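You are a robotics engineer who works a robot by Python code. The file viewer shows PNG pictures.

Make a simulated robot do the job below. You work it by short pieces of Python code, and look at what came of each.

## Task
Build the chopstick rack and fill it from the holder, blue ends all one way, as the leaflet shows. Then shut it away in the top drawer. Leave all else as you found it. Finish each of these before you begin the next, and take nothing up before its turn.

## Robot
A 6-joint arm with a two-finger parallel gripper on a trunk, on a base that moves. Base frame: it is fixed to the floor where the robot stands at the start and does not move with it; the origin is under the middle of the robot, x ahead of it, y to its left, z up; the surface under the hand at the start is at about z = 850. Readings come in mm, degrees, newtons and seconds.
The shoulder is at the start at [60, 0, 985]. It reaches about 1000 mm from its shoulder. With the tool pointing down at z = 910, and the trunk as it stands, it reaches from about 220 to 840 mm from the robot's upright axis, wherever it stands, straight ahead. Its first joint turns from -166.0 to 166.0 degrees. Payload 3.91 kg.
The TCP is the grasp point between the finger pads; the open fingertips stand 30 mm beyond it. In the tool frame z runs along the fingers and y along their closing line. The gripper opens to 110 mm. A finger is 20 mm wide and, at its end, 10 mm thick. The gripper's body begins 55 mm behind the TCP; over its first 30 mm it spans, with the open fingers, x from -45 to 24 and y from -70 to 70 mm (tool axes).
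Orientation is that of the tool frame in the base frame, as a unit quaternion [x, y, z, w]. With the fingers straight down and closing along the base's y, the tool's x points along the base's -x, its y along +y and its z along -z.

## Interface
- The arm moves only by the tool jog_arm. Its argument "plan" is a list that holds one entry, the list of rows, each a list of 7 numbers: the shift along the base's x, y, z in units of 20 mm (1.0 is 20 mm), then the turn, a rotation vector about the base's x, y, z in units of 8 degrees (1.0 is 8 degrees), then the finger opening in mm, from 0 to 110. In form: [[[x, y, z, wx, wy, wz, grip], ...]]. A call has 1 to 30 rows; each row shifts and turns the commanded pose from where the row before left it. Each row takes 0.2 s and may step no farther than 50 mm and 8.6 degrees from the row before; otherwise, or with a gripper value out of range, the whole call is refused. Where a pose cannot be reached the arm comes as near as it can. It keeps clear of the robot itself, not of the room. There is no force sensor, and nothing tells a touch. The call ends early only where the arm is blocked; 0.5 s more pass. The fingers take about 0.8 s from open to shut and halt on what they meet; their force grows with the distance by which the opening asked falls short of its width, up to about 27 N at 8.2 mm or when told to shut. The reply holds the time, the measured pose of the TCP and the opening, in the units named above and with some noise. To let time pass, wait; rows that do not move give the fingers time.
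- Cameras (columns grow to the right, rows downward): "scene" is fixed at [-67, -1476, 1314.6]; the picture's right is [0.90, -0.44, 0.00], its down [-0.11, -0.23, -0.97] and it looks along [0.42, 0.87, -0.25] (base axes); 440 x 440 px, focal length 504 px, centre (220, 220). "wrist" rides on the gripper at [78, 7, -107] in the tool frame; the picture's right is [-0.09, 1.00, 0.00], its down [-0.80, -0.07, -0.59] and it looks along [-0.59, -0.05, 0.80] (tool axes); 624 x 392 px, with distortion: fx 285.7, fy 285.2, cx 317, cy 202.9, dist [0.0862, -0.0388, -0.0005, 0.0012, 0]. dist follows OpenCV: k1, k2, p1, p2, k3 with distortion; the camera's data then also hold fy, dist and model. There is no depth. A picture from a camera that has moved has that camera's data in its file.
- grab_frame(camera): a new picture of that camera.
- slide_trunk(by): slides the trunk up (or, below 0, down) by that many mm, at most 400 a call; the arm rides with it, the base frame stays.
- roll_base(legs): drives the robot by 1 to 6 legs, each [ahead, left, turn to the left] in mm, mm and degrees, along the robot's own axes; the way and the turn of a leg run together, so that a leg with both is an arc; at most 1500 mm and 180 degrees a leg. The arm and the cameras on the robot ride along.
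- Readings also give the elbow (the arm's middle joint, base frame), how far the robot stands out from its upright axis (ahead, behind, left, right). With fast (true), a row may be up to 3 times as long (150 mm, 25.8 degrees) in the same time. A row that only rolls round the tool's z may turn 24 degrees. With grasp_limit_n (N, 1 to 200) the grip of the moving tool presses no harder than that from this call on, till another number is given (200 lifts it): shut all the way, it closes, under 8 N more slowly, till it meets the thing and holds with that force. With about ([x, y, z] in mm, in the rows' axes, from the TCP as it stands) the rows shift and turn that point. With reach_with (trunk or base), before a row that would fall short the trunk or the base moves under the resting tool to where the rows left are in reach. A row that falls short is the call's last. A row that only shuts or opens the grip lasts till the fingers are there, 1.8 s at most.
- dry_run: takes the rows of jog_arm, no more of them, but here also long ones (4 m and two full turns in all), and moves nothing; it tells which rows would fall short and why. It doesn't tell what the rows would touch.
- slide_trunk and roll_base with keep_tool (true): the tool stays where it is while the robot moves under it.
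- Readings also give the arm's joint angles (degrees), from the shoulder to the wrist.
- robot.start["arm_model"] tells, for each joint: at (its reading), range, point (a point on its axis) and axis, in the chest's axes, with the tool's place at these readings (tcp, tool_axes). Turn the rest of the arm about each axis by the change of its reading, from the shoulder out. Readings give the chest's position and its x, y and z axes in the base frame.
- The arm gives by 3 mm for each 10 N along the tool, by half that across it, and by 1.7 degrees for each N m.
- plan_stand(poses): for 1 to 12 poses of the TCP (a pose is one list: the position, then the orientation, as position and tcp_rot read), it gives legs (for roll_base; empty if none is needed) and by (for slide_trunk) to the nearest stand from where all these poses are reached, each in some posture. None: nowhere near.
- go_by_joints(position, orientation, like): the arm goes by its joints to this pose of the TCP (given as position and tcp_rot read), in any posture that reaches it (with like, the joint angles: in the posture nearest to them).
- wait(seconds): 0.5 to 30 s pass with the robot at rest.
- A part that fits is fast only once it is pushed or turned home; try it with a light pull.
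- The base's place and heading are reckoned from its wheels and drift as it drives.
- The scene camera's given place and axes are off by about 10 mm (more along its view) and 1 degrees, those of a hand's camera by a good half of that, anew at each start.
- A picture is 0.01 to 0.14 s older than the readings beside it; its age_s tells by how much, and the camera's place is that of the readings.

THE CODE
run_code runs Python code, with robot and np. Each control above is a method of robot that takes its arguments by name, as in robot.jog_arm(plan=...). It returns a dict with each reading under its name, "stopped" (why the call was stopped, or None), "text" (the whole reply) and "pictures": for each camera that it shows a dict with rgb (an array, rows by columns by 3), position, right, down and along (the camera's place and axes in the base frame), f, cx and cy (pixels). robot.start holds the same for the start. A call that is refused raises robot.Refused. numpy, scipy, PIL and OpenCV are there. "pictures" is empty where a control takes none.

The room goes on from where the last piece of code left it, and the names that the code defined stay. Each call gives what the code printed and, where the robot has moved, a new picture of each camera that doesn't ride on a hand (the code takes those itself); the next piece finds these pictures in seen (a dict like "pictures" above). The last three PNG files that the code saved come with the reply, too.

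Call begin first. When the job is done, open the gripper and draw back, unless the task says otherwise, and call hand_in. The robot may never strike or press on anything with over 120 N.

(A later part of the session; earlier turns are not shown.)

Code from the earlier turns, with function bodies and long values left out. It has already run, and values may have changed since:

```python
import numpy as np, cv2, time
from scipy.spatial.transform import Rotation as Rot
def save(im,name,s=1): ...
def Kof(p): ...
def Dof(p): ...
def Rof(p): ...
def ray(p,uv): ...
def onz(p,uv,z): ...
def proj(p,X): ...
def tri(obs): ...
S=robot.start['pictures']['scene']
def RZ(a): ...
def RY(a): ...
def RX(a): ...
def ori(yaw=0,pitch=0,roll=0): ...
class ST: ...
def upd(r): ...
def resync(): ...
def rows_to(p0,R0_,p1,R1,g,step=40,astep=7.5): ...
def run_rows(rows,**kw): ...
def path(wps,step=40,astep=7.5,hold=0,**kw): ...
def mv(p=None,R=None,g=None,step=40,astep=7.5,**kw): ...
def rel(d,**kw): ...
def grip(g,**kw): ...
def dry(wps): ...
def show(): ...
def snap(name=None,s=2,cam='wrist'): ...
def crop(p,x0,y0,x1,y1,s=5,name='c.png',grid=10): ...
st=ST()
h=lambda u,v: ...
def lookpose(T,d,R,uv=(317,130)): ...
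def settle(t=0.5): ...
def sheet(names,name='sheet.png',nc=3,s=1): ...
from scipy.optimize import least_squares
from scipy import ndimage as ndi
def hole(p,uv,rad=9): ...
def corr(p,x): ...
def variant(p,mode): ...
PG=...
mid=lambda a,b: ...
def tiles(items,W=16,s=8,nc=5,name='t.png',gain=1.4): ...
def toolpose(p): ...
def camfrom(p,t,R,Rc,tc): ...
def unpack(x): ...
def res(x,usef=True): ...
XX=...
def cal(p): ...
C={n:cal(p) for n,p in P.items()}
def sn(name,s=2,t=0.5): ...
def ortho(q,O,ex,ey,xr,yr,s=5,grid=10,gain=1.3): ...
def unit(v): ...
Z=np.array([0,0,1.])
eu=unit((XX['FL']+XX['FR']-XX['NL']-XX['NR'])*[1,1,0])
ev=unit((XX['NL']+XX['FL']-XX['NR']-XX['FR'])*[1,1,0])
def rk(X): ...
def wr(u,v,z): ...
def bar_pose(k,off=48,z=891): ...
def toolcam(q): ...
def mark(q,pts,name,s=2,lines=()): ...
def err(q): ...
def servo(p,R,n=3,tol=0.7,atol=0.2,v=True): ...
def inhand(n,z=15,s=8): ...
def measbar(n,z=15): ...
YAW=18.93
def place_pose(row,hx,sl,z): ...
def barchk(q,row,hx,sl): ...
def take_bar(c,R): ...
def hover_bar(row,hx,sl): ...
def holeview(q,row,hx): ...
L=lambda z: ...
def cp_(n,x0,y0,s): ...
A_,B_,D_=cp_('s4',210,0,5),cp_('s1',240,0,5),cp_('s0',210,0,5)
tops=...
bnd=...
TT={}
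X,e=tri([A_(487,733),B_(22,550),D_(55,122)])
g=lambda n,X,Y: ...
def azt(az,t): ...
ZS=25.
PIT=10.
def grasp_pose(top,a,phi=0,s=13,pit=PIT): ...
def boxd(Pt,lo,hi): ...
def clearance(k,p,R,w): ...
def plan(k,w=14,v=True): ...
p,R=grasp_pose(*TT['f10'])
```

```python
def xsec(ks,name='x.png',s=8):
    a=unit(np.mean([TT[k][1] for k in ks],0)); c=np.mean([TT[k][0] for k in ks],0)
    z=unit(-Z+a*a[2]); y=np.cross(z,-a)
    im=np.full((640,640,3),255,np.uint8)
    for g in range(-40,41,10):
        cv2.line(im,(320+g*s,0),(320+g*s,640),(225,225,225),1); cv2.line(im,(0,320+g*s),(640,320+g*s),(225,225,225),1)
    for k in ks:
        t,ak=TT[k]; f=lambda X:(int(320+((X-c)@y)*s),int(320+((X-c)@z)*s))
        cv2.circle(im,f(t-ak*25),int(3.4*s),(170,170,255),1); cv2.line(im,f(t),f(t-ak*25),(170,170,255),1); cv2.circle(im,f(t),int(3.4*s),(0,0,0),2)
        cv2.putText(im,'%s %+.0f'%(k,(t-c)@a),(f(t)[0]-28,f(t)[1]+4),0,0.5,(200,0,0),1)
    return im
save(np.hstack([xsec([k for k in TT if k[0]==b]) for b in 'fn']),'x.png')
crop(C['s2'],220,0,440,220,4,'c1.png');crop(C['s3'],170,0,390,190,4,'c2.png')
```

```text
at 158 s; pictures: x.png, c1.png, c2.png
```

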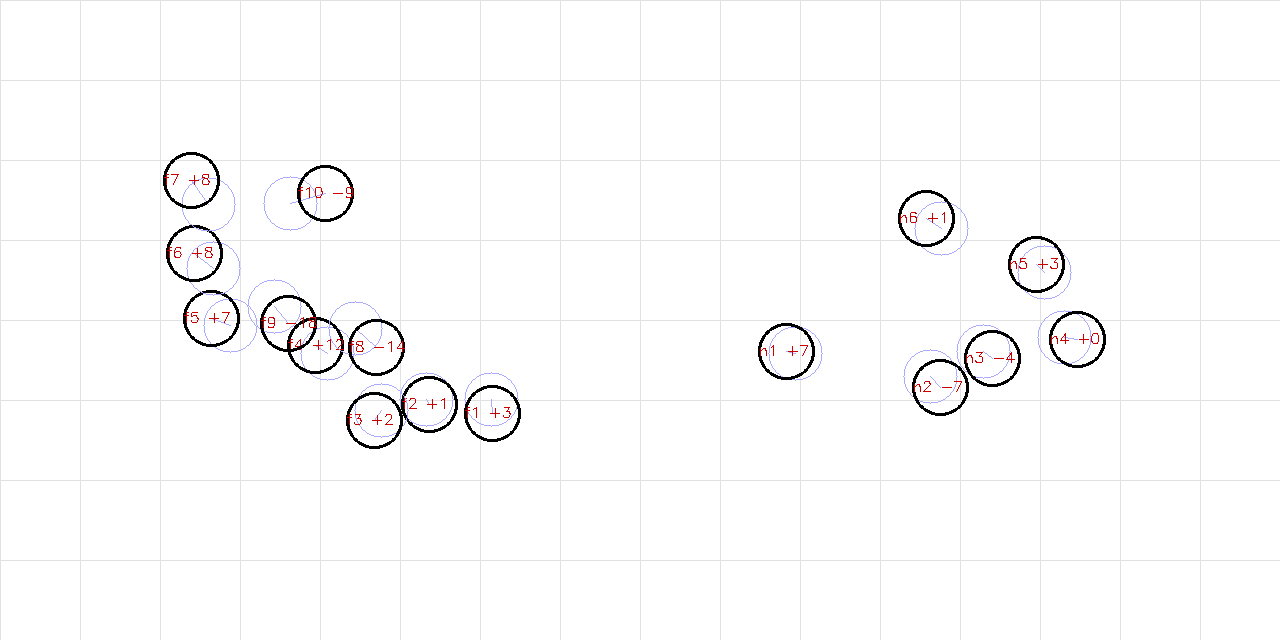

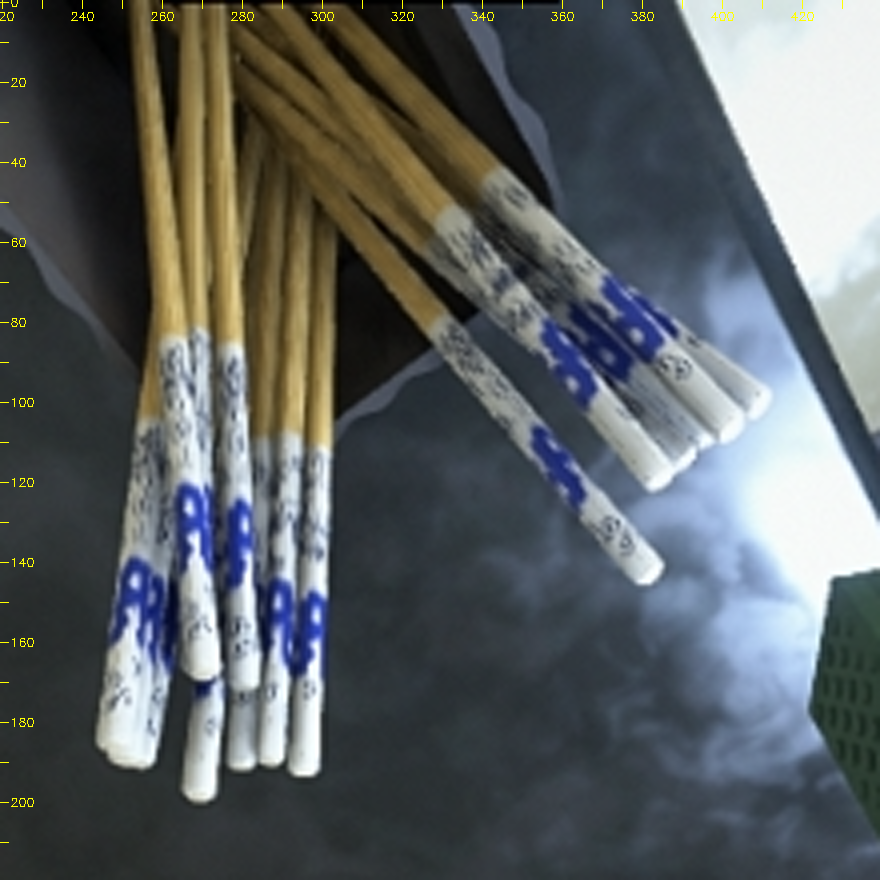

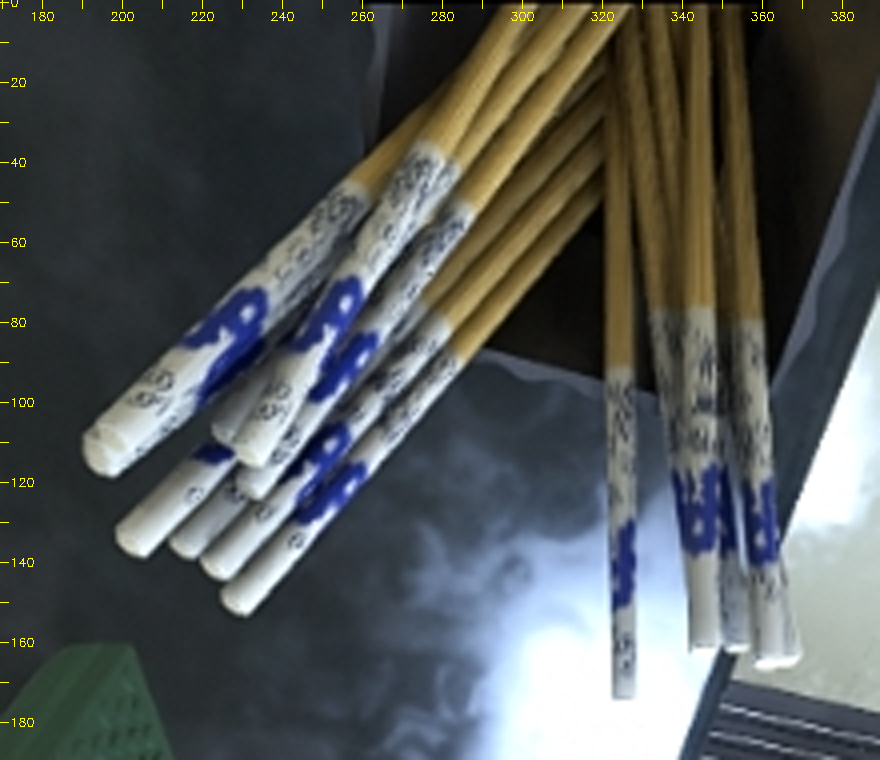

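```python
E_,F_=cp_('s2',220,0,4),cp_('s3',170,0,4)
Y,e=tri([A_(812,535),E_(152,422),F_(357,192)]);print(Y,e,np.linalg.norm(Y-TT['f7'][0]));a=unit(TT['f7'][0]-Y);print(np.degrees(np.arctan2(a[1],a[0])),np.degrees(np.arccos(a[2])))
TT['f7'][1]=a
def grasp_pose(top,a,phi=0,s=13,pit=10,zs=26):
    x=-a; z=unit(-Z-x*(-Z@x)); z=Rot.from_rotvec(a*phi,degrees=True).apply(z); y=np.cross(z,x)
    R=np.c_[x,y,z]@Rot.from_euler('y',-pit,degrees=True).as_matrix()
    return top-a*s-R@[0,0,zs],R
def clearance(k,p,R,w,Pw=None):
    Pt=(Pw-p)@R; Pt[:,1]=np.abs(Pt[:,1])
    d=np.minimum.reduce([boxd(Pt,(-9.6,-1,-60),(9.6,w/2+4,30)),boxd(Pt,(-6,w/2,-60),(6,w/2+6.5,26.5))-3.5,boxd(Pt,(-9.6,w/2,-60),(9.6,w/2+14,1)),boxd(Pt,(-45,-1,-200),(24,70,-55))])
    return d.min()-3.4
def others(k,T=None):
    ss=np.arange(2,130,2.); T=T or TT
    return np.vstack([t-a*ss[:,None] for j,(t,a) in T.items() if j!=k] or [np.zeros((1,3))])
def plan(k,w=12,T=None,top=3):
    T=T or TT; Pw=others(k,T); out=[]
    for phi in range(-70,71,5):
        for s in (1,4,8,13):
            for pit in (0,10,20):
                p,R=grasp_pose(*T[k],phi,s,pit); c=clearance(k,p,R,w,Pw)
                out.append((min(c,3)-abs(phi)*0.015+s*0.08-abs(pit-10)*0.03,round(c,1),phi,s,pit))
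    out.sort(reverse=True); return [tuple(map(float,o[1:])) for o in out[:top]]
for k in TT: print(k,plan(k))
T=dict(TT)
while T:
    b=max(((plan(k,T=T,top=1)[0],k) for k in T),key=lambda o:min(o[0][0],3)-abs(o[0][1])*0.015+o[0][2]*.08); print(b); del T[b[1]]
```

```text
[451.   409.35 993.22] [array([1.1, 0.1]), array([0.5, 0.1]), array([0.9, 0. ])] 77.52743792857034
60.846973743416626 33.918431126379566
f1 [(-0.4, -70.0, 13.0, 0.0), (-0.8, -65.0, 13.0, 0.0), (-0.4, -70.0, 8.0, 0.0)]
f2 [(-6.8, 0.0, 8.0, 0.0), (-6.6, 0.0, 4.0, 0.0), (-7.4, 0.0, 13.0, 0.0)]
f3 [(-8.1, 5.0, 13.0, 10.0), (-7.9, 5.0, 13.0, 0.0), (-7.9, 5.0, 8.0, 10.0)]
f4 [(-0.4, -45.0, 1.0, 0.0), (-0.6, -50.0, 1.0, 10.0), (-0.4, -50.0, 1.0, 0.0)]
f5 [(-5.5, 20.0, 13.0, 10.0), (-5.2, 20.0, 13.0, 0.0), (-5.4, 20.0, 8.0, 10.0)]
f6 [(-5.3, 20.0, 13.0, 10.0), (-5.1, 20.0, 13.0, 20.0), (-5.3, 20.0, 13.0, 0.0)]
f7 [(1.5, 5.0, 4.0, 0.0), (1.5, 0.0, 4.0, 0.0), (1.6, 10.0, 4.0, 0.0)]
f8 [(-4.7, -35.0, 8.0, 0.0), (-4.7, -35.0, 4.0, 0.0), (-5.6, -30.0, 13.0, 0.0)]
f9 [(-8.5, -5.0, 13.0, 10.0), (-8.7, 15.0, 13.0, 10.0), (-8.3, 15.0, 8.0, 10.0)]
f10 [(-0.6, -40.0, 13.0, 0.0), (-0.4, -40.0, 8.0, 0.0), (-0.1, -40.0, 4.0, 0.0)]
n1 [(1.1, 15.0, 1.0, 0.0), (-0.1, 10.0, 4.0, 0.0), (-0.0, 10.0, 1.0, 0.0)]
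n2 [(-7.2, -5.0, 13.0, 10.0), (-7.5, 0.0, 13.0, 10.0), (-7.2, -5.0, 13.0, 0.0)]
n3 [(-7.4, -45.0, 13.0, 10.0), (-7.6, -40.0, 13.0, 10.0), (-7.4, -45.0, 13.0, 20.0)]
n4 [(-7.5, 5.0, 13.0, 10.0), (-7.3, 5.0, 13.0, 0.0), (-7.9, 0.0, 13.0, 10.0)]
n5 [(-3.6, -35.0, 13.0, 0.0), (-3.4, -35.0, 8.0, 0.0), (-3.9, -40.0, 13.0, 0.0)]
n6 [(1.5, 20.0, 13.0, 0.0), (1.6, 20.0, 8.0, 0.0), (1.7, 20.0, 4.0, 0.0)]
((1.5, 20.0, 13.0, 0.0), 'n6')
((4.7, 0.0, 1.0, 10.0), 'n1')
((1.2, 10.0, 13.0, 0.0), 'n5')
((2.6, -70.0, 13.0, 0.0), 'n4')
((3.0, -55.0, 1.0, 0.0), 'f10')
((1.6, 10.0, 13.0, 0.0), 'f7')
((-0.1, 15.0, 13.0, 0.0), 'f6')
((3.0, 55.0, 8.0, 10.0), 'f5')
((3.0, 30.0, 8.0, 0.0), 'f4')
((2.6, 65.0, 13.0, 0.0), 'f9')
((0.8, 10.0, 13.0, 10.0), 'f8')
((-0.1, -60.0, 13.0, 0.0), 'n3')
((38.2, 0.0, 13.0, 10.0), 'n2')
((-0.4, -70.0, 13.0, 0.0), 'f1')
((-1.4, -70.0, 13.0, 0.0), 'f2')
((1184.4, 0.0, 13.0, 10.0), 'f3')
at 158 s; pictures: none, as the robot has not moved
```

```python
SL=[84,60,36,12,-12,-36,-60,-84]
def slot_pose(v,z,top_t,dir_t,utop=124.5):
    # top_t: stick's top in the tool frame, dir_t: direction top->tip in the tool frame
    d=unit(dir_t); yy=unit(np.array([0,1.,0])-d*d[1]); Ms=np.c_[d,yy,np.cross(d,yy)]
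    dw=unit(-eu-Z*0.02); Mw=np.c_[dw,ev,np.cross(dw,ev)]
    R=Mw@Ms.T
    return wr(utop,v,z)-R@np.array(top_t),R
p,R=grasp_pose(*TT['n6'],20,13,5); a=TT['n6'][1]
pre=p-R[:,2]*45
print(st.cp,p,pre)
for pit in (0,10):
    ps,Rs_=slot_pose(-84,875,(-13,0,26),(np.cos(np.radians(pit)),0,-np.sin(np.radians(pit))))
    print(ps,dry([(pre+[0,0,60],R),(pre,R),(p,R),(p+a*170,R),(p+a*170+[0,0,90],R),((560,300,1170),ori(60,15)),(ps+[0,0,90],Rs_),(ps,Rs_)]))
```

```text
[ 379.94  366.71 1158.58] [ 373.86  428.67 1039.53] [ 401.75  404.45 1065.23]
[ 817.3  -175.55  900.73] would fall short: row 13 (row 13: joint 3 at its end (1 is at the shoulder); short by 13.0 mm and 1.0 degrees; another posture of the arm reaches the last pose; with reach_with the robot looks for a place from which the rows are in reach)
[ 813.26 -176.93  898.  ] every row is in reach
at 158 s; pictures: scene
```

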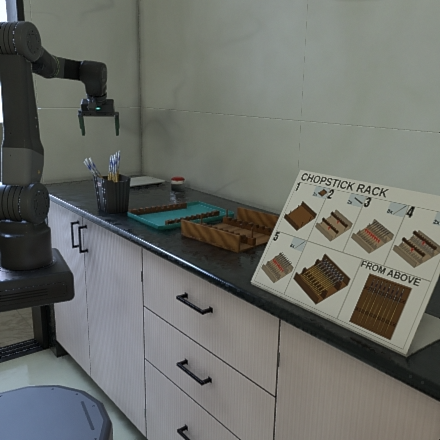

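```python
def overlay(q,ks=None,box=None,s=4,extra=(),gain=1.0):
    x0,y0,x1,y1=box or (200,0,440,220)
    im=np.clip(cv2.resize(q['rgb'][y0:y1,x0:x1],None,fx=s,fy=s,interpolation=cv2.INTER_CUBIC)*gain,0,255).astype(np.uint8)
    f=lambda X:tuple(int(round(a)) for a in (proj(q,X)-[x0,y0]+.5)*s-.5)
    for k in (TT if ks is None else ks):
        t,a=TT[k]; cv2.circle(im,f(t),3,(255,0,0),-1); cv2.putText(im,k,(f(t)[0]+6,f(t)[1]+4),0,0.5,(255,0,255),1)
        for d in (20,40,60,81,120): cv2.circle(im,f(t-a*d),2 if d==81 else 1,(255,0,0),-1)
    for X in extra: cv2.drawMarker(im,f(X),(0,255,255),cv2.MARKER_CROSS,9,1)
    return im
def approach(k,phi,s,pit,w=12,back=30):
    global G
    p,R=grasp_pose(*TT[k],phi,s,pit); G=dict(k=k,p=p,R=R,s=s,pit=pit,w=w)
    pre=p-R[:,2]*back; hi=p-R[:,2]*80; hi[2]=max(hi[2],1130)
    path([(hi,R,w),(pre,R,w,15)]); servo(pre,R,1,1.0,0.5,v=False); q=sn('pre',0)
    print('stick in tool',(TT[k][0]-q['T'])@q['TR'],-TT[k][1]@q['TR'],st.w)
    return q
q=approach('n6',20,13,5)
save(overlay(q,[k for k in TT if k[0]=='n'],(210,0,420,230)),'g.png')
```

```text
stick in tool [-14.56  -1.4   57.39] [ 1.   -0.   -0.09] 12.5
at 164 s; pictures: scene, g.png
```

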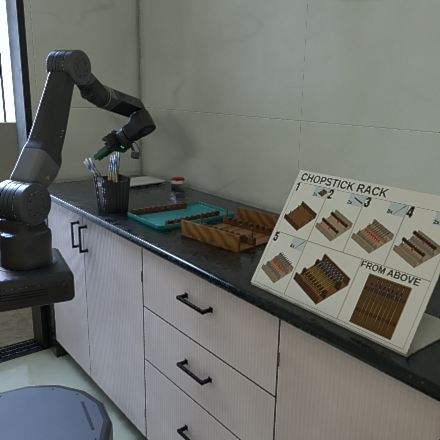

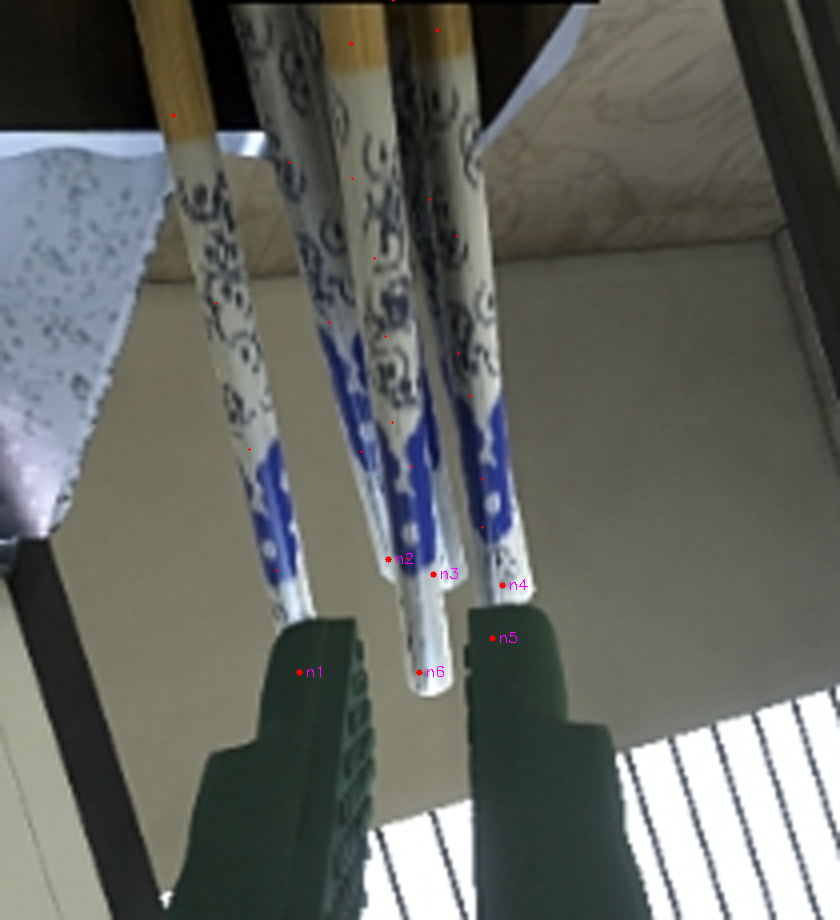

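```python
def go_in(dy=0,dz=0,dx=0,back=30):
    R=G['R']; mv(st.cp+R@np.array([dx,dy,back+dz]),step=6); q1=sn('in',0)
    w=grip(0); q=sn('cl',0); k=G['k']
    G['top_t']=(TT[k][0]-q['T'])@q['TR']; G['dir_t']=-TT[k][1]@q['TR']
    print('w',st.w,'top',G['top_t'],'dir',G['dir_t'].round(3).tolist())
    return np.hstack([overlay(x,[k],(255,0,375,230)) for x in (q1,q)])
save(go_in(dz=1),'g.png')
```

```text
w 5.8 top [-13.35  -0.69  25.24] dir [0.996, 0.0, -0.086]
at 167 s; pictures: scene, g.png
```

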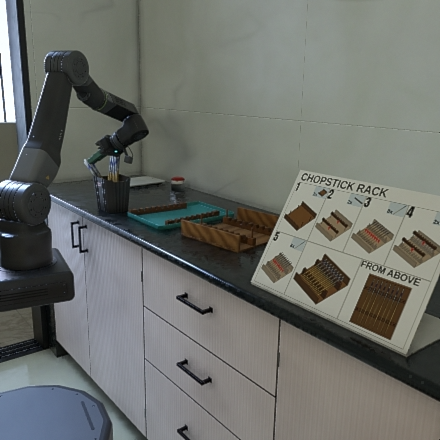

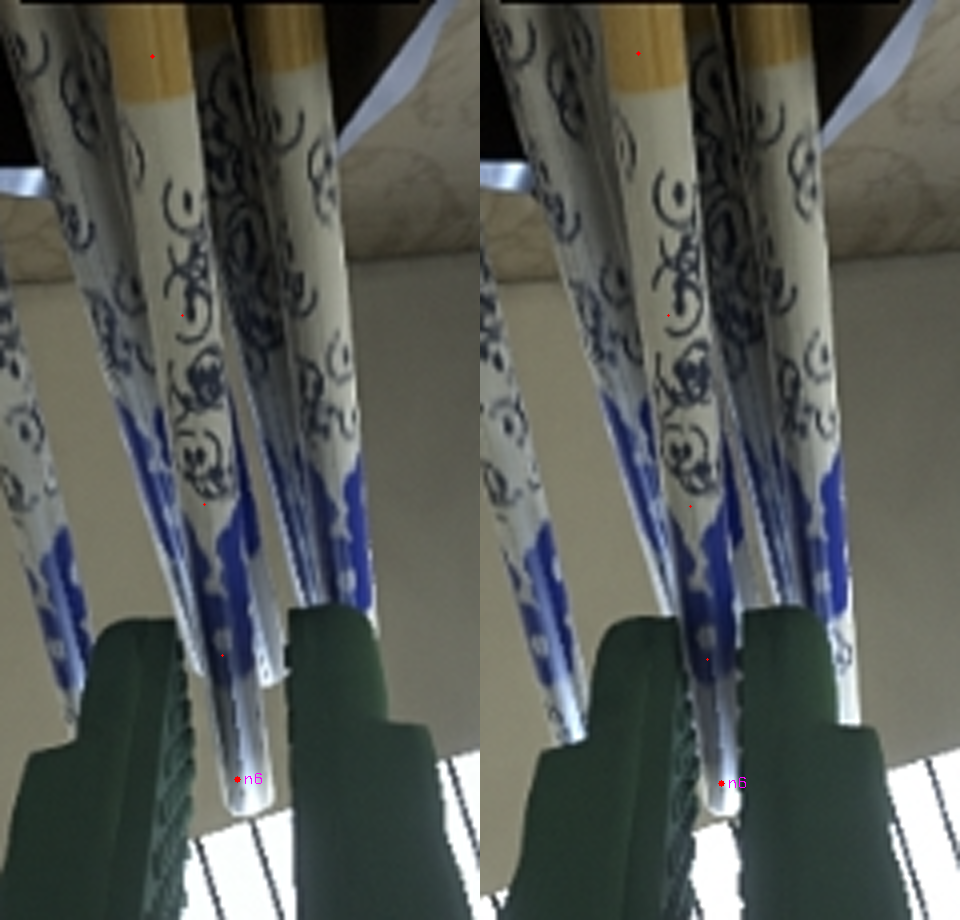

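```python
a=TT['n6'][1]
rel(a*70,step=10); q1=sn('e1',0)
rel(a*100,step=15); q2=sn('e2',0)
rel([0,0,90],step=20); q3=sn('e3',0); print(st.w)
save(np.hstack([x['rgb'][:270,170:450] for x in (q1,q2,q3)]),'g.png',2)
```

```text
5.8
at 173 s; pictures: scene, g.png
```

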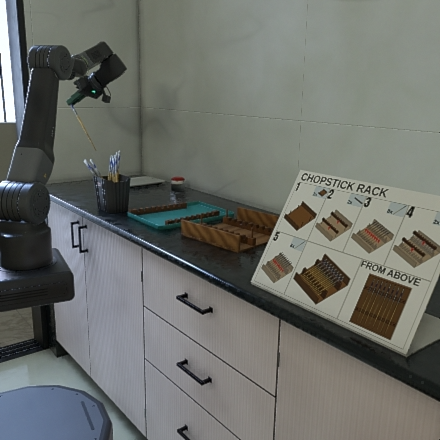

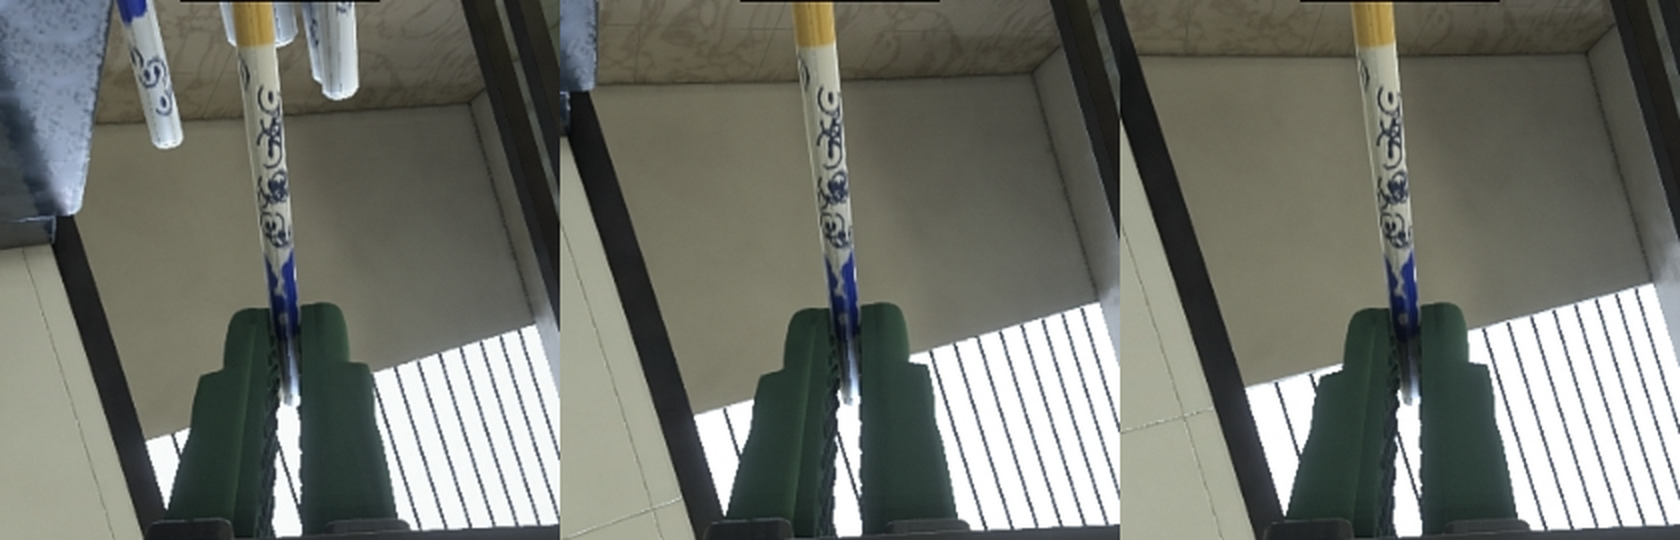

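```python
G['top_t'][1]=0;G['dir_t'][1]=0
ps,Rs_=slot_pose(-84,873,G['top_t'],G['dir_t'])
print(dry([((560,300,1170),ori(60,15)),(ps+[0,0,60],Rs_)]))
path([((560,300,1170),ori(60,15)),((730,-80,1020),Rs_),(ps+[0,0,60],Rs_)],step=30,astep=6)
q=sn('h0',0); S2=snap(None,cam='scene')
def stick_w(q,d): return q['T']+q['TR']@(G['top_t']+unit(G['dir_t'])*d)
print(rk(stick_w(q,0)),rk(stick_w(q,240)))
def sceneview(S2,pts,box=(170,150,300,260),s=7):
    x0,y0,x1,y1=box
    im=np.clip(cv2.resize(S2['rgb'][y0:y1,x0:x1],None,fx=s,fy=s,interpolation=cv2.INTER_CUBIC)*1.3,0,255).astype(np.uint8)
    for X in pts: cv2.circle(im,tuple(int(round(a)) for a in (proj(S2,X)-[x0,y0]+.5)*s-.5),2,(0,255,255),-1)
    return im
save(sceneview(S2,[stick_w(q,d) for d in (0,80,160,240)]+[XX[k] for k in PG]+[wr(-134,122,901.5),wr(-134,-122,901.5),wr(134,122,901.5)]),'sc.png')
mark(q,[stick_w(q,d) for d in (0,40,80)],'g.png',lines=[(wr(128,-122,901.5),wr(128,122,901.5)),(wr(68,-118,880),wr(68,118,880))])
```

```text
every row is in reach
[122.62 -84.03 932.14] [-117.36  -84.95  929.39]
at 182 s; pictures: scene, sc.png, g.png
```

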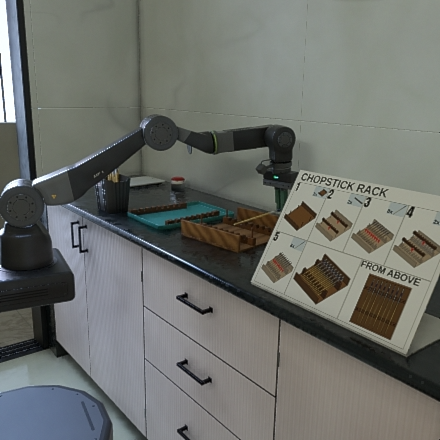

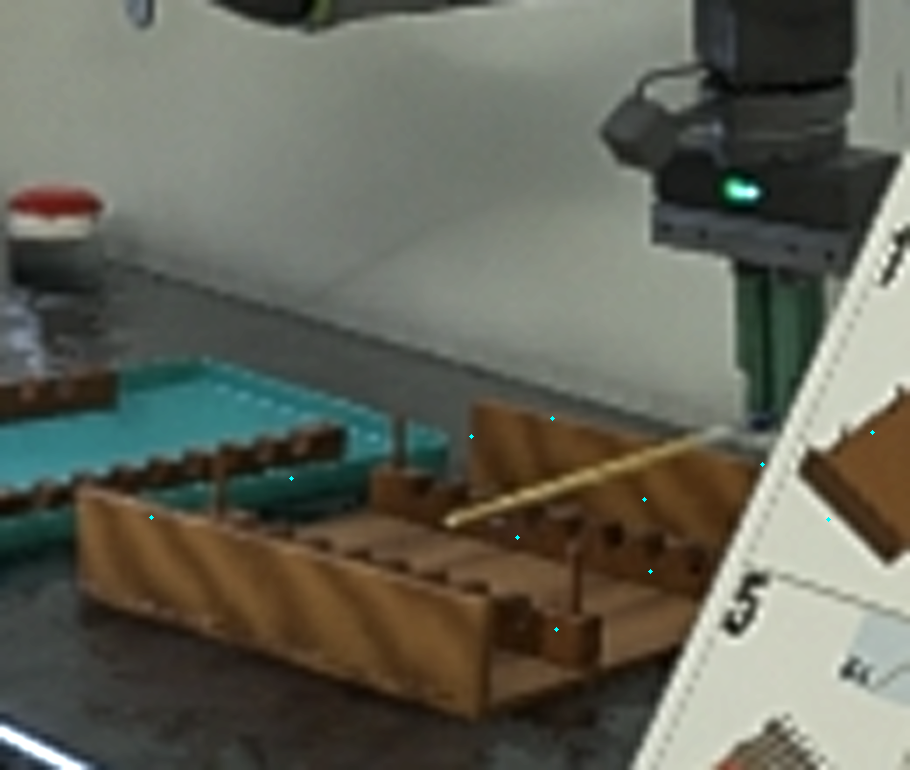

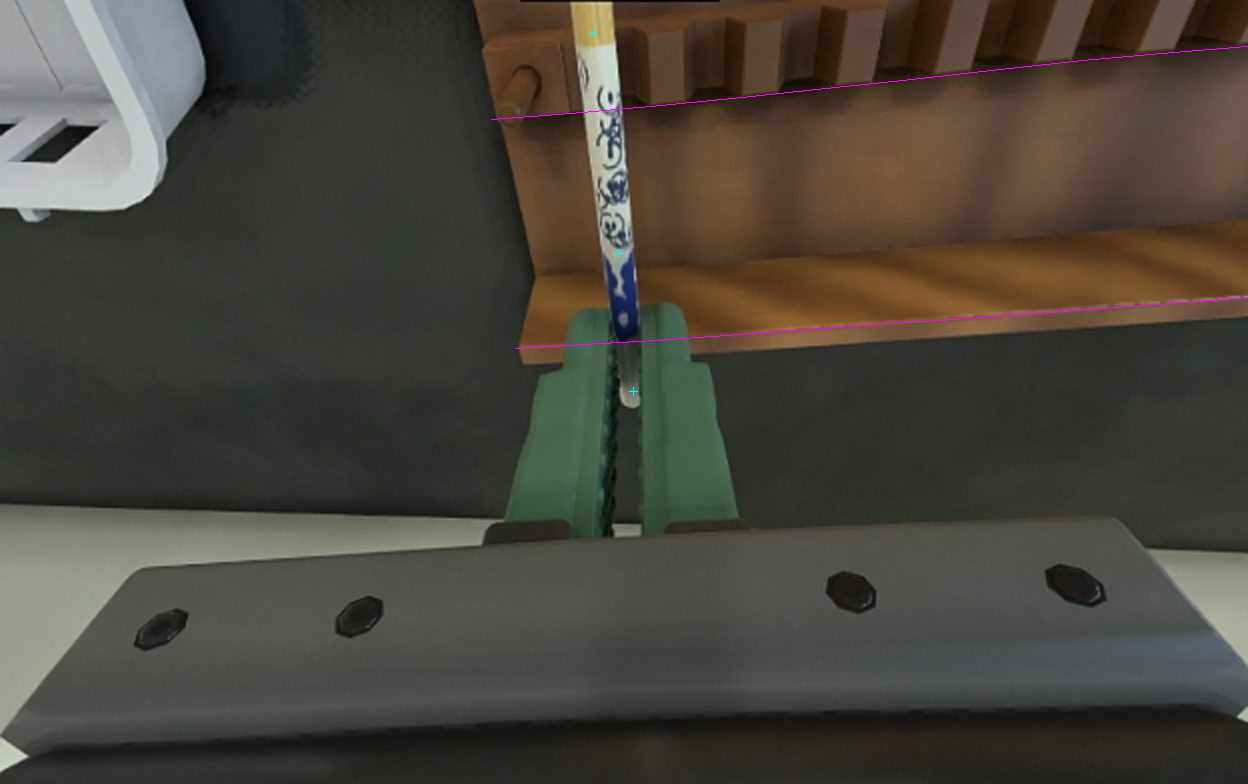

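```python
sp=lambda X,Y:np.array([170+(X+.5)/7-.5,150+(Y+.5)/7-.5])
so=[(XX['FL'],sp(400,415)),(XX['NL'],sp(219,451)),(XX['NR'],sp(576,540)),(wr(-134,122,901.5),sp(79,487)),(wr(-134,-122,901.5),sp(478,600)),(wr(128,122,901.5),sp(473,403)),(wr(-134,-122,851),sp(476,716)),(wr(-134,122,851),sp(80,592)),(wr(-52,-118,880),sp(600,617))]
def rs(x):
    q=corr(S,x); return np.r_[np.concatenate([(proj(q,X)-uv)/0.4 for X,uv in so]),x[:3]/1,x[3:]/[10,10,20]]
ss=least_squares(rs,np.zeros(6)); print(ss.x,(ss.fun[:-6]*.4).reshape(-1,2))
scx=ss.x.copy()
def scene(): return corr(snap(None,cam='scene'),scx)
S2c=corr(S2,scx)
def onplane(q,uv,O,n):
    d=ray(q,uv); return q['position']+d*(((np.array(O)-q['position'])@n)/(d@n))
for uv in [sp(447,523),sp(560,482),sp(700,437)]:
    print(rk(onplane(S2c,uv,stick_w(q,0),ev)))
```

```text
[  0.17   1.04  -0.95   3.85  16.53 -10.2 ] [[-0.07 -0.18]
 [ 0.16  0.05]
 [-0.32  0.85]
 [ 0.1  -0.13]
 [ 0.13  0.  ]
 [-0.03 -0.33]
 [-0.11  0.4 ]
 [-0.06  0.23]
 [ 0.2  -0.9 ]]
[-113.06  -84.03  922.4 ]
[-42.3  -84.03 928.01]
[ 52.24 -84.03 932.8 ]
at 182 s; pictures: none, as the robot has not moved
```

```python
def meas_tilt(q,v=True):
    ims=[scene() for _ in range(2)]; Sq=dict(ims[0]); Sq['rgb']=np.mean([i['rgb'] for i in ims],0).astype(np.uint8)
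    O=stick_w(q,0); d=unit(stick_w(q,100)-O); up=unit(Z-d*d[2])
    im=ortho(Sq,O,d,-up,(-20,270),(-40,40),2,grid=0,gain=1).astype(float)
    f=im[...,0]-im[...,2]; f=f-ndi.median_filter(f,size=(41,1))
    ds=np.arange(95,225,2.)
    best=max((ndi.map_coordinates(f,[(40+b+np.tan(np.radians(t))*(ds-160))*2,(ds+20)*2],order=1).mean(),b,t) for b in np.arange(-28,28,.25) for t in np.arange(-10,10.1,.25))
    sc,b,t=best; dd_=np.arange(60,268,1.); pr=ndi.map_coordinates(f,[(40+b+np.tan(np.radians(t))*(dd_-160))*2,(dd_+20)*2],order=1)
    L=dd_[np.where(pr>np.median(pr[140:165])/2)[0][-1]]
    if v: print('score %.0f drop at 160: %.1f (%.1f deg), own slope %.1f, length %.0f'%(sc,b,np.degrees(b/160),t,L))
    im=np.clip(im*1.3,0,255).astype(np.uint8); im[80,::6]=(0,255,255)
    return sc,b,t,up,d,cv2.resize(im,None,fx=1.5,fy=1.5)
mv((720,-60,1060),step=25); q=sn('m',0); out=meas_tilt(q); save(out[-1],'sc.png')
```

```text
score 17 drop at 160: 3.2 (1.2 deg), own slope 2.2, length 238
at 185 s; pictures: scene, sc.png
```

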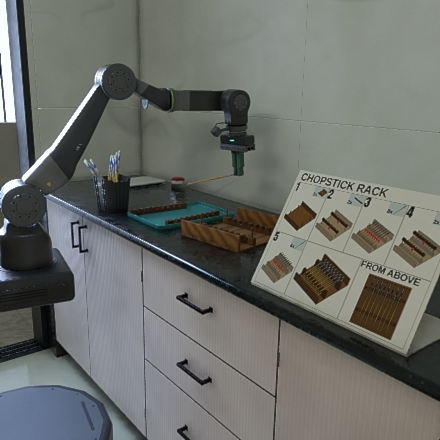

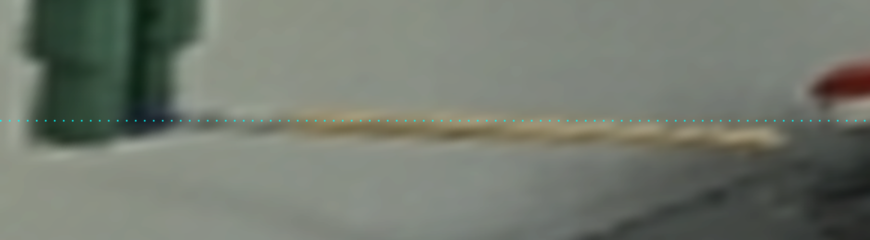

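```python
def apply_tilt(deg):
    d=unit(G['dir_t']); G['dir_t']=Rot.from_euler('y',-deg,degrees=True).apply(d)
def slot_pose(v,z,top_t,dir_t,utop=124.5):
    d=unit(dir_t); yy=unit(np.array([0,1.,0])-d*d[1]); Ms=np.c_[d,yy,np.cross(d,yy)]
    dw=unit(-eu-Z*0.012); Mw=np.c_[dw,ev,np.cross(dw,ev)]
    R=Mw@Ms.T
    return wr(utop,v,z)-R@np.array(top_t),R
print(G['dir_t']);apply_tilt(1.5);print(G['dir_t'])
ps,Rs_=slot_pose(-84,874.5,G['top_t'],G['dir_t'],123.5)
mv(ps+[0,0,70],Rs_,step=30); mv(ps+[0,0,36],step=12); q=servo(ps+[0,0,36],Rs_,2,1.0,0.3)
print(rk(stick_w(q,0)),rk(stick_w(q,240)))
rel([0,0,-22],step=8); q1=sn('d1',0); print(rk(stick_w(q1,0)),rk(stick_w(q1,240)))
rel([0,0,-14],step=4); q2=sn('d2',0); print(rk(stick_w(q2,0)),rk(stick_w(q2,240)))
save(np.hstack([x['rgb'][:270,200:430] for x in (q,q1,q2)]),'g.png',2.5)
```

```text
[ 1.    0.   -0.09]
[ 1.    0.   -0.06]
  servo [ 1.96  2.   -0.6 ] [ 0.37 -0.14 -0.44]
  servo [ 0.81 -0.12 -0.23] [ 0.21 -0.2   0.13]
  servo [-0.14  0.38  0.41] [-0.21 -0.03  0.09]
[123.61 -84.46 910.1 ] [-116.37  -83.94  907.05]
[124.21 -84.64 889.45] [-115.77  -83.8   886.39]
[123.7  -85.09 874.13] [-116.28  -84.33  871.17]
at 193 s; pictures: scene, g.png
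```

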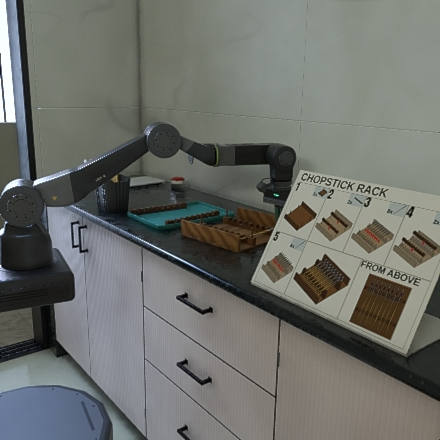

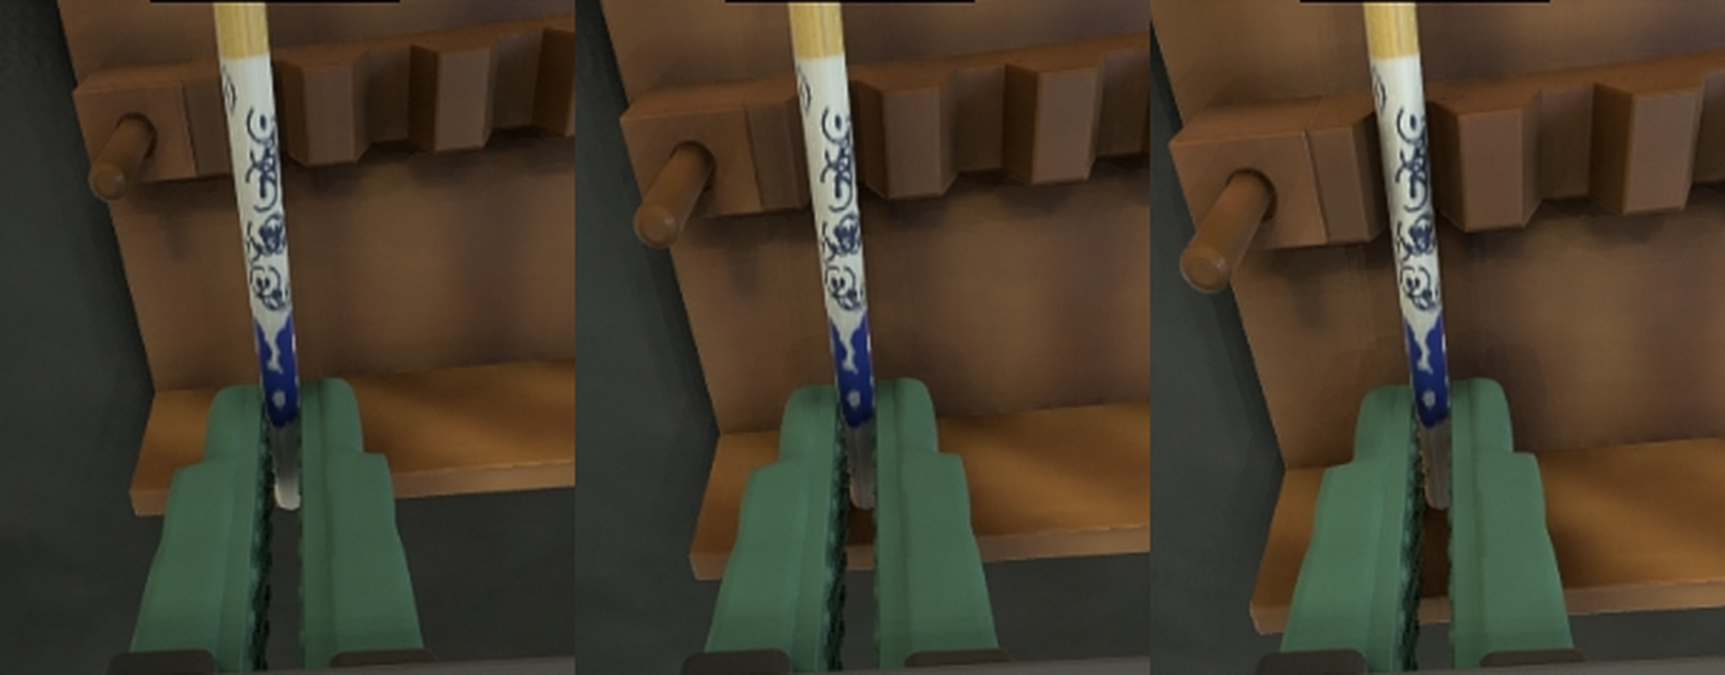

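```python
grip(12); q1=sn('d3',0); rel([0,0,50],step=12)
def rackview(name='rv',z=873,show=True):
    R=ori(YAW-90,-8); mv(lookpose(wr(0,0,875),290,R,(317,122)),R,g=110); q=sn(name,0)
    im=ortho(q,wr(0,0,z),eu,-ev,(-145,145),(-128,128),3.2,gain=1.3); save(im,'rv.png'); return q
q=rackview(); save(q1['rgb'][:270,200:430],'g.png',2)
```

```text
at 200 s; pictures: scene, rv.png, g.png
```

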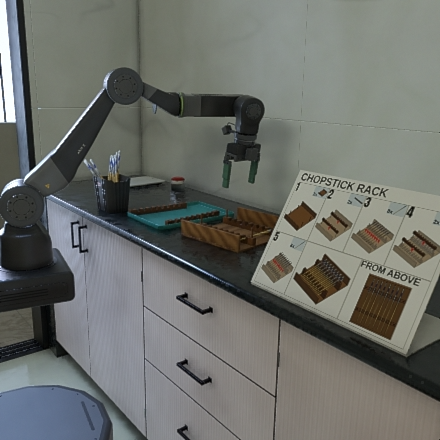

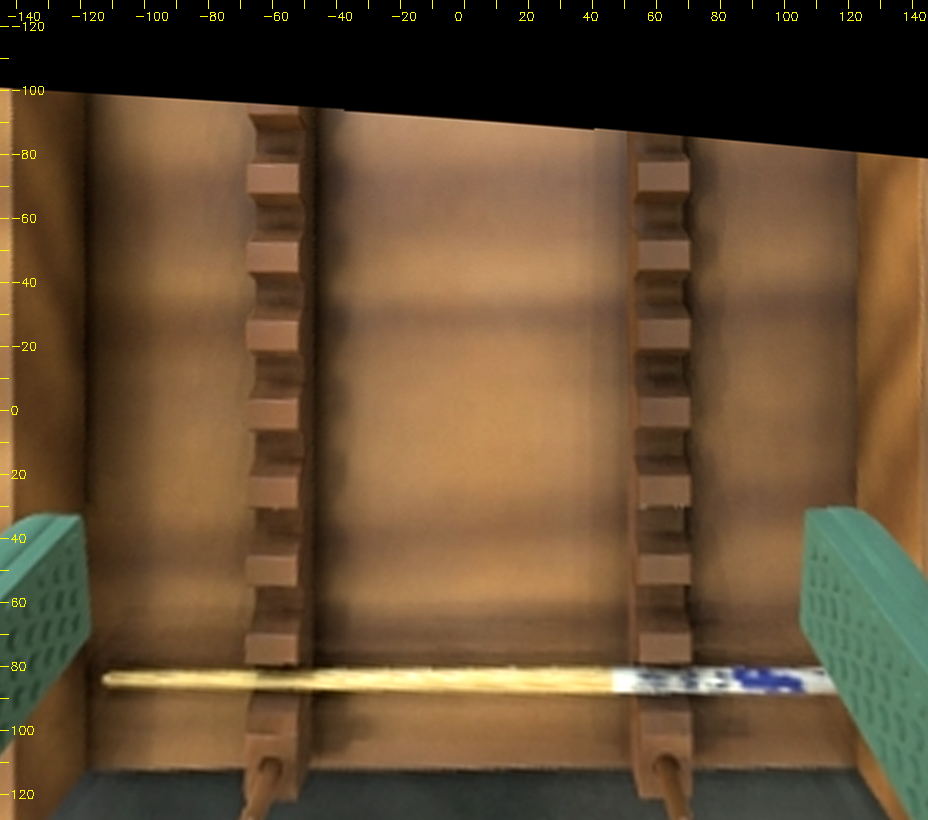

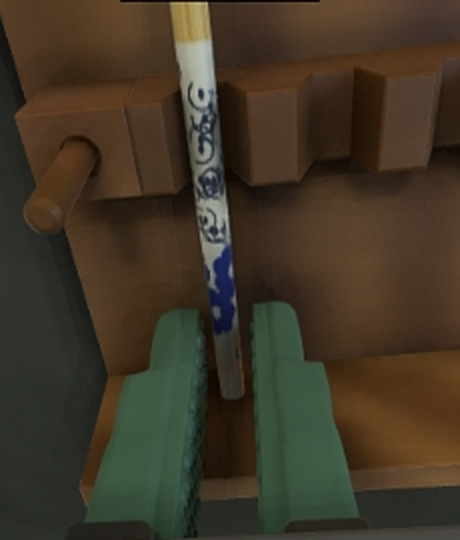

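```python
del TT['n6']
SV=[((400,440,1152),ori(-70,0)),((395,425,1152),ori(20,0)),((400,415,1152),ori(105,0))]
def survey(idx=(0,1,2),ks=None,s=4,ov=True,pad=14):
    global BX
    if st.cp[1]<200: mv((540,220,1150),ori(-20,0),g=110)
    ims=[];BX=[];X0=0; ks=list(TT) if ks is None else ks
    for i in idx:
        mv(*SV[i],g=110); q=sn('v%d'%i,0)
        uv=proj(q,np.array([TT[k][0]-TT[k][1]*d for k in ks for d in (0,90)]))
        lo=np.maximum(uv.min(0)-pad,0).astype(int); hi=np.minimum(uv.max(0)+pad,[624,270]).astype(int)
        ims.append(overlay(q,ks if ov else [],(*lo,*hi),s)); BX.append((q,X0,lo,s)); X0+=ims[-1].shape[1]+6
    Hh=max(i.shape[0] for i in ims)
    save(np.hstack([np.pad(i,((0,Hh-i.shape[0]),(0,6),(0,0))) for i in ims]),'v.png')
def clk(X,Y):
    q,X0,lo,s=[b for b in BX if b[1]<=X][-1]; return q,np.array([lo[0]+(X-X0+.5)/s-.5,lo[1]+(Y+.5)/s-.5])
survey(s=3)
```

```text
at 212 s; pictures: scene, v.png
```

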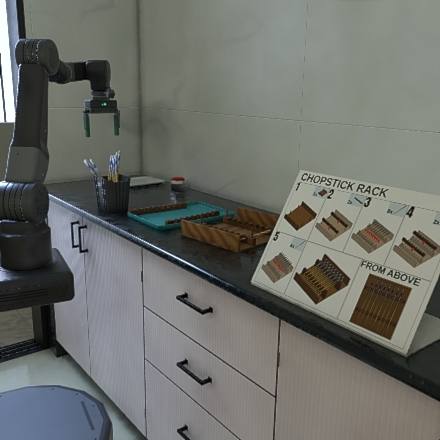

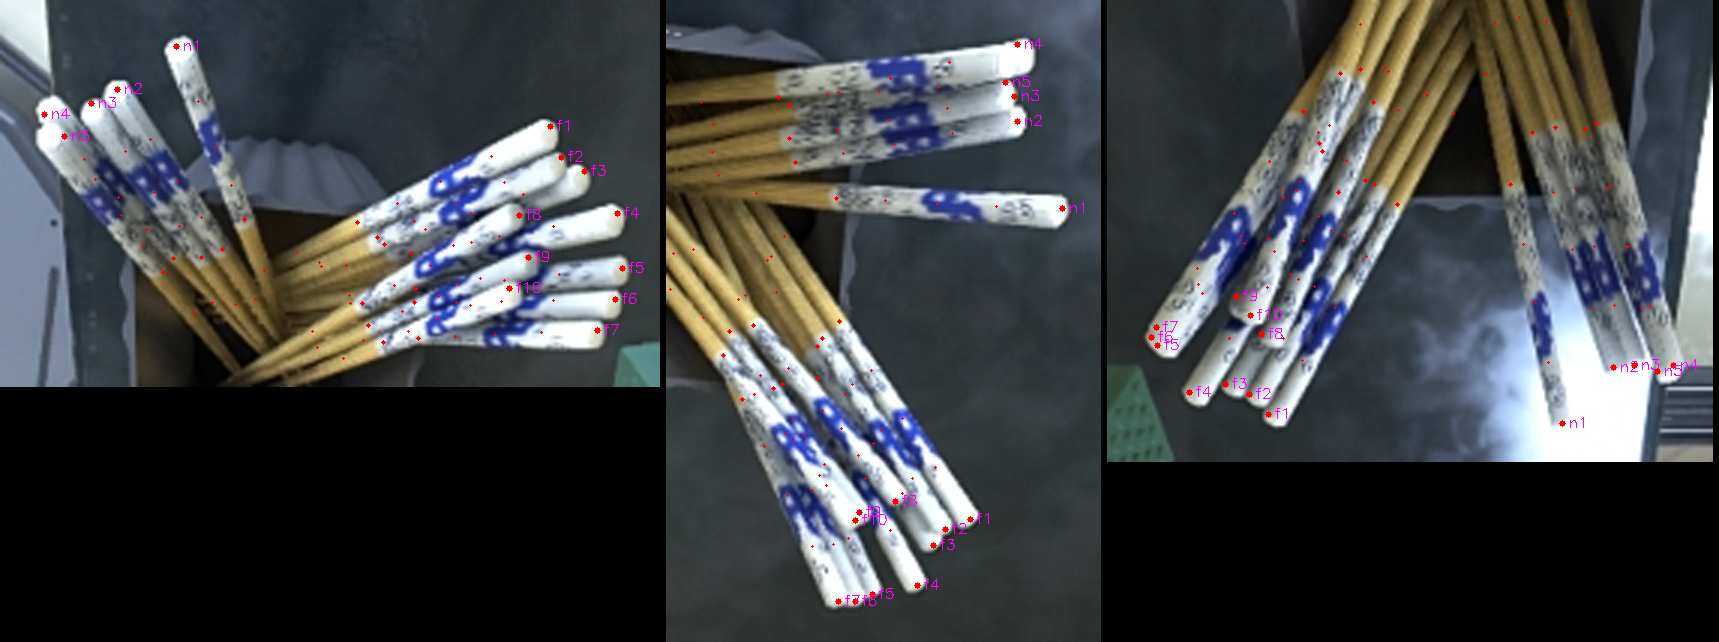

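```python
def setstick(k,top,bnd=None):
    X,e=tri([clk(*c) for c in top]); s='%s %s err %.1f'%(k,X,np.abs(e).max())
    if bnd:
        Y,e=tri([clk(*c) for c in bnd]); a=unit(X-Y); s+=' L %.1f err %.1f'%(np.linalg.norm(X-Y),np.abs(e).max())
    else:
        a=unit(X-(TT[k][0]-TT[k][1]*238))
    TT[k]=[X,a]; print(s,'az %.0f tilt %.1f bottom'%(np.degrees(np.arctan2(a[1],a[0])),np.degrees(np.arccos(a[2]))),X-a*238)
setstick('n5',[(49,137),(1007,63),(1668,374)],[(150,272),(778,85),(1607,126)])
setstick('n4',[(50,107),(1024,56)])
for k in ['n1','n5','n4','n2','f10','f7']: print(k,plan(k))
```

```text
n5 [ 336.27  447.52 1032.76] err 0.7 L 80.0 err 0.5 az 117 tilt 43.3 bottom [411.33 302.58 859.55]
n4 [ 334.31  451.85 1024.27] err 0.0 az 125 tilt 45.8 bottom [432.54 312.2  858.46]
n1 [(4.7, 0.0, 1.0, 10.0), (4.6, -5.0, 1.0, 10.0), (4.4, -10.0, 1.0, 10.0)]
n5 [(1.3, -10.0, 13.0, 0.0), (1.3, -5.0, 13.0, 0.0), (1.4, -15.0, 13.0, 0.0)]
n4 [(-5.3, -15.0, 13.0, 10.0), (-5.1, -15.0, 13.0, 0.0), (-5.3, -15.0, 8.0, 10.0)]
n2 [(-7.2, -5.0, 13.0, 10.0), (-7.5, 0.0, 13.0, 10.0), (-7.2, -5.0, 13.0, 0.0)]
f10 [(-0.6, -40.0, 13.0, 0.0), (-0.4, -40.0, 8.0, 0.0), (-0.1, -40.0, 4.0, 0.0)]
f7 [(1.5, 5.0, 4.0, 0.0), (1.5, 0.0, 4.0, 0.0), (1.6, 10.0, 4.0, 0.0)]
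at 212 s; pictures: none, as the robot has not moved
```

```python
def go_in(dy=0,dz=0,dx=0,back=30):
    R=G['R']; k=G['k']; q0=C['pre']
    e=(G['p']-R[:,2]*back-q0['T'])*0.6
    mv(st.cp+e+R@np.array([dx,dy,back+dz]),step=6); q1=sn('in',0)
    w=grip(0); q=sn('cl',0)
    G['top_t']=(TT[k][0]-q['T'])@q['TR']; G['dir_t']=-TT[k][1]@q['TR']
    print('w',st.w,'top',G['top_t'],'dir',G['dir_t'].round(3).tolist())
    save(np.hstack([overlay(x,[k],(250,0,380,230),3) for x in (q0,q1,q)]),'g.png')
approach('n5',-10,13,2); go_in()
```

```text
stick in tool [-11.61  -0.79  57.3 ] [ 1.    0.   -0.03] 12.1
w 5.6 top [-13.59  -0.86  26.77] dir [0.999, 0.006, -0.032]
at 220 s; pictures: scene, g.png
```

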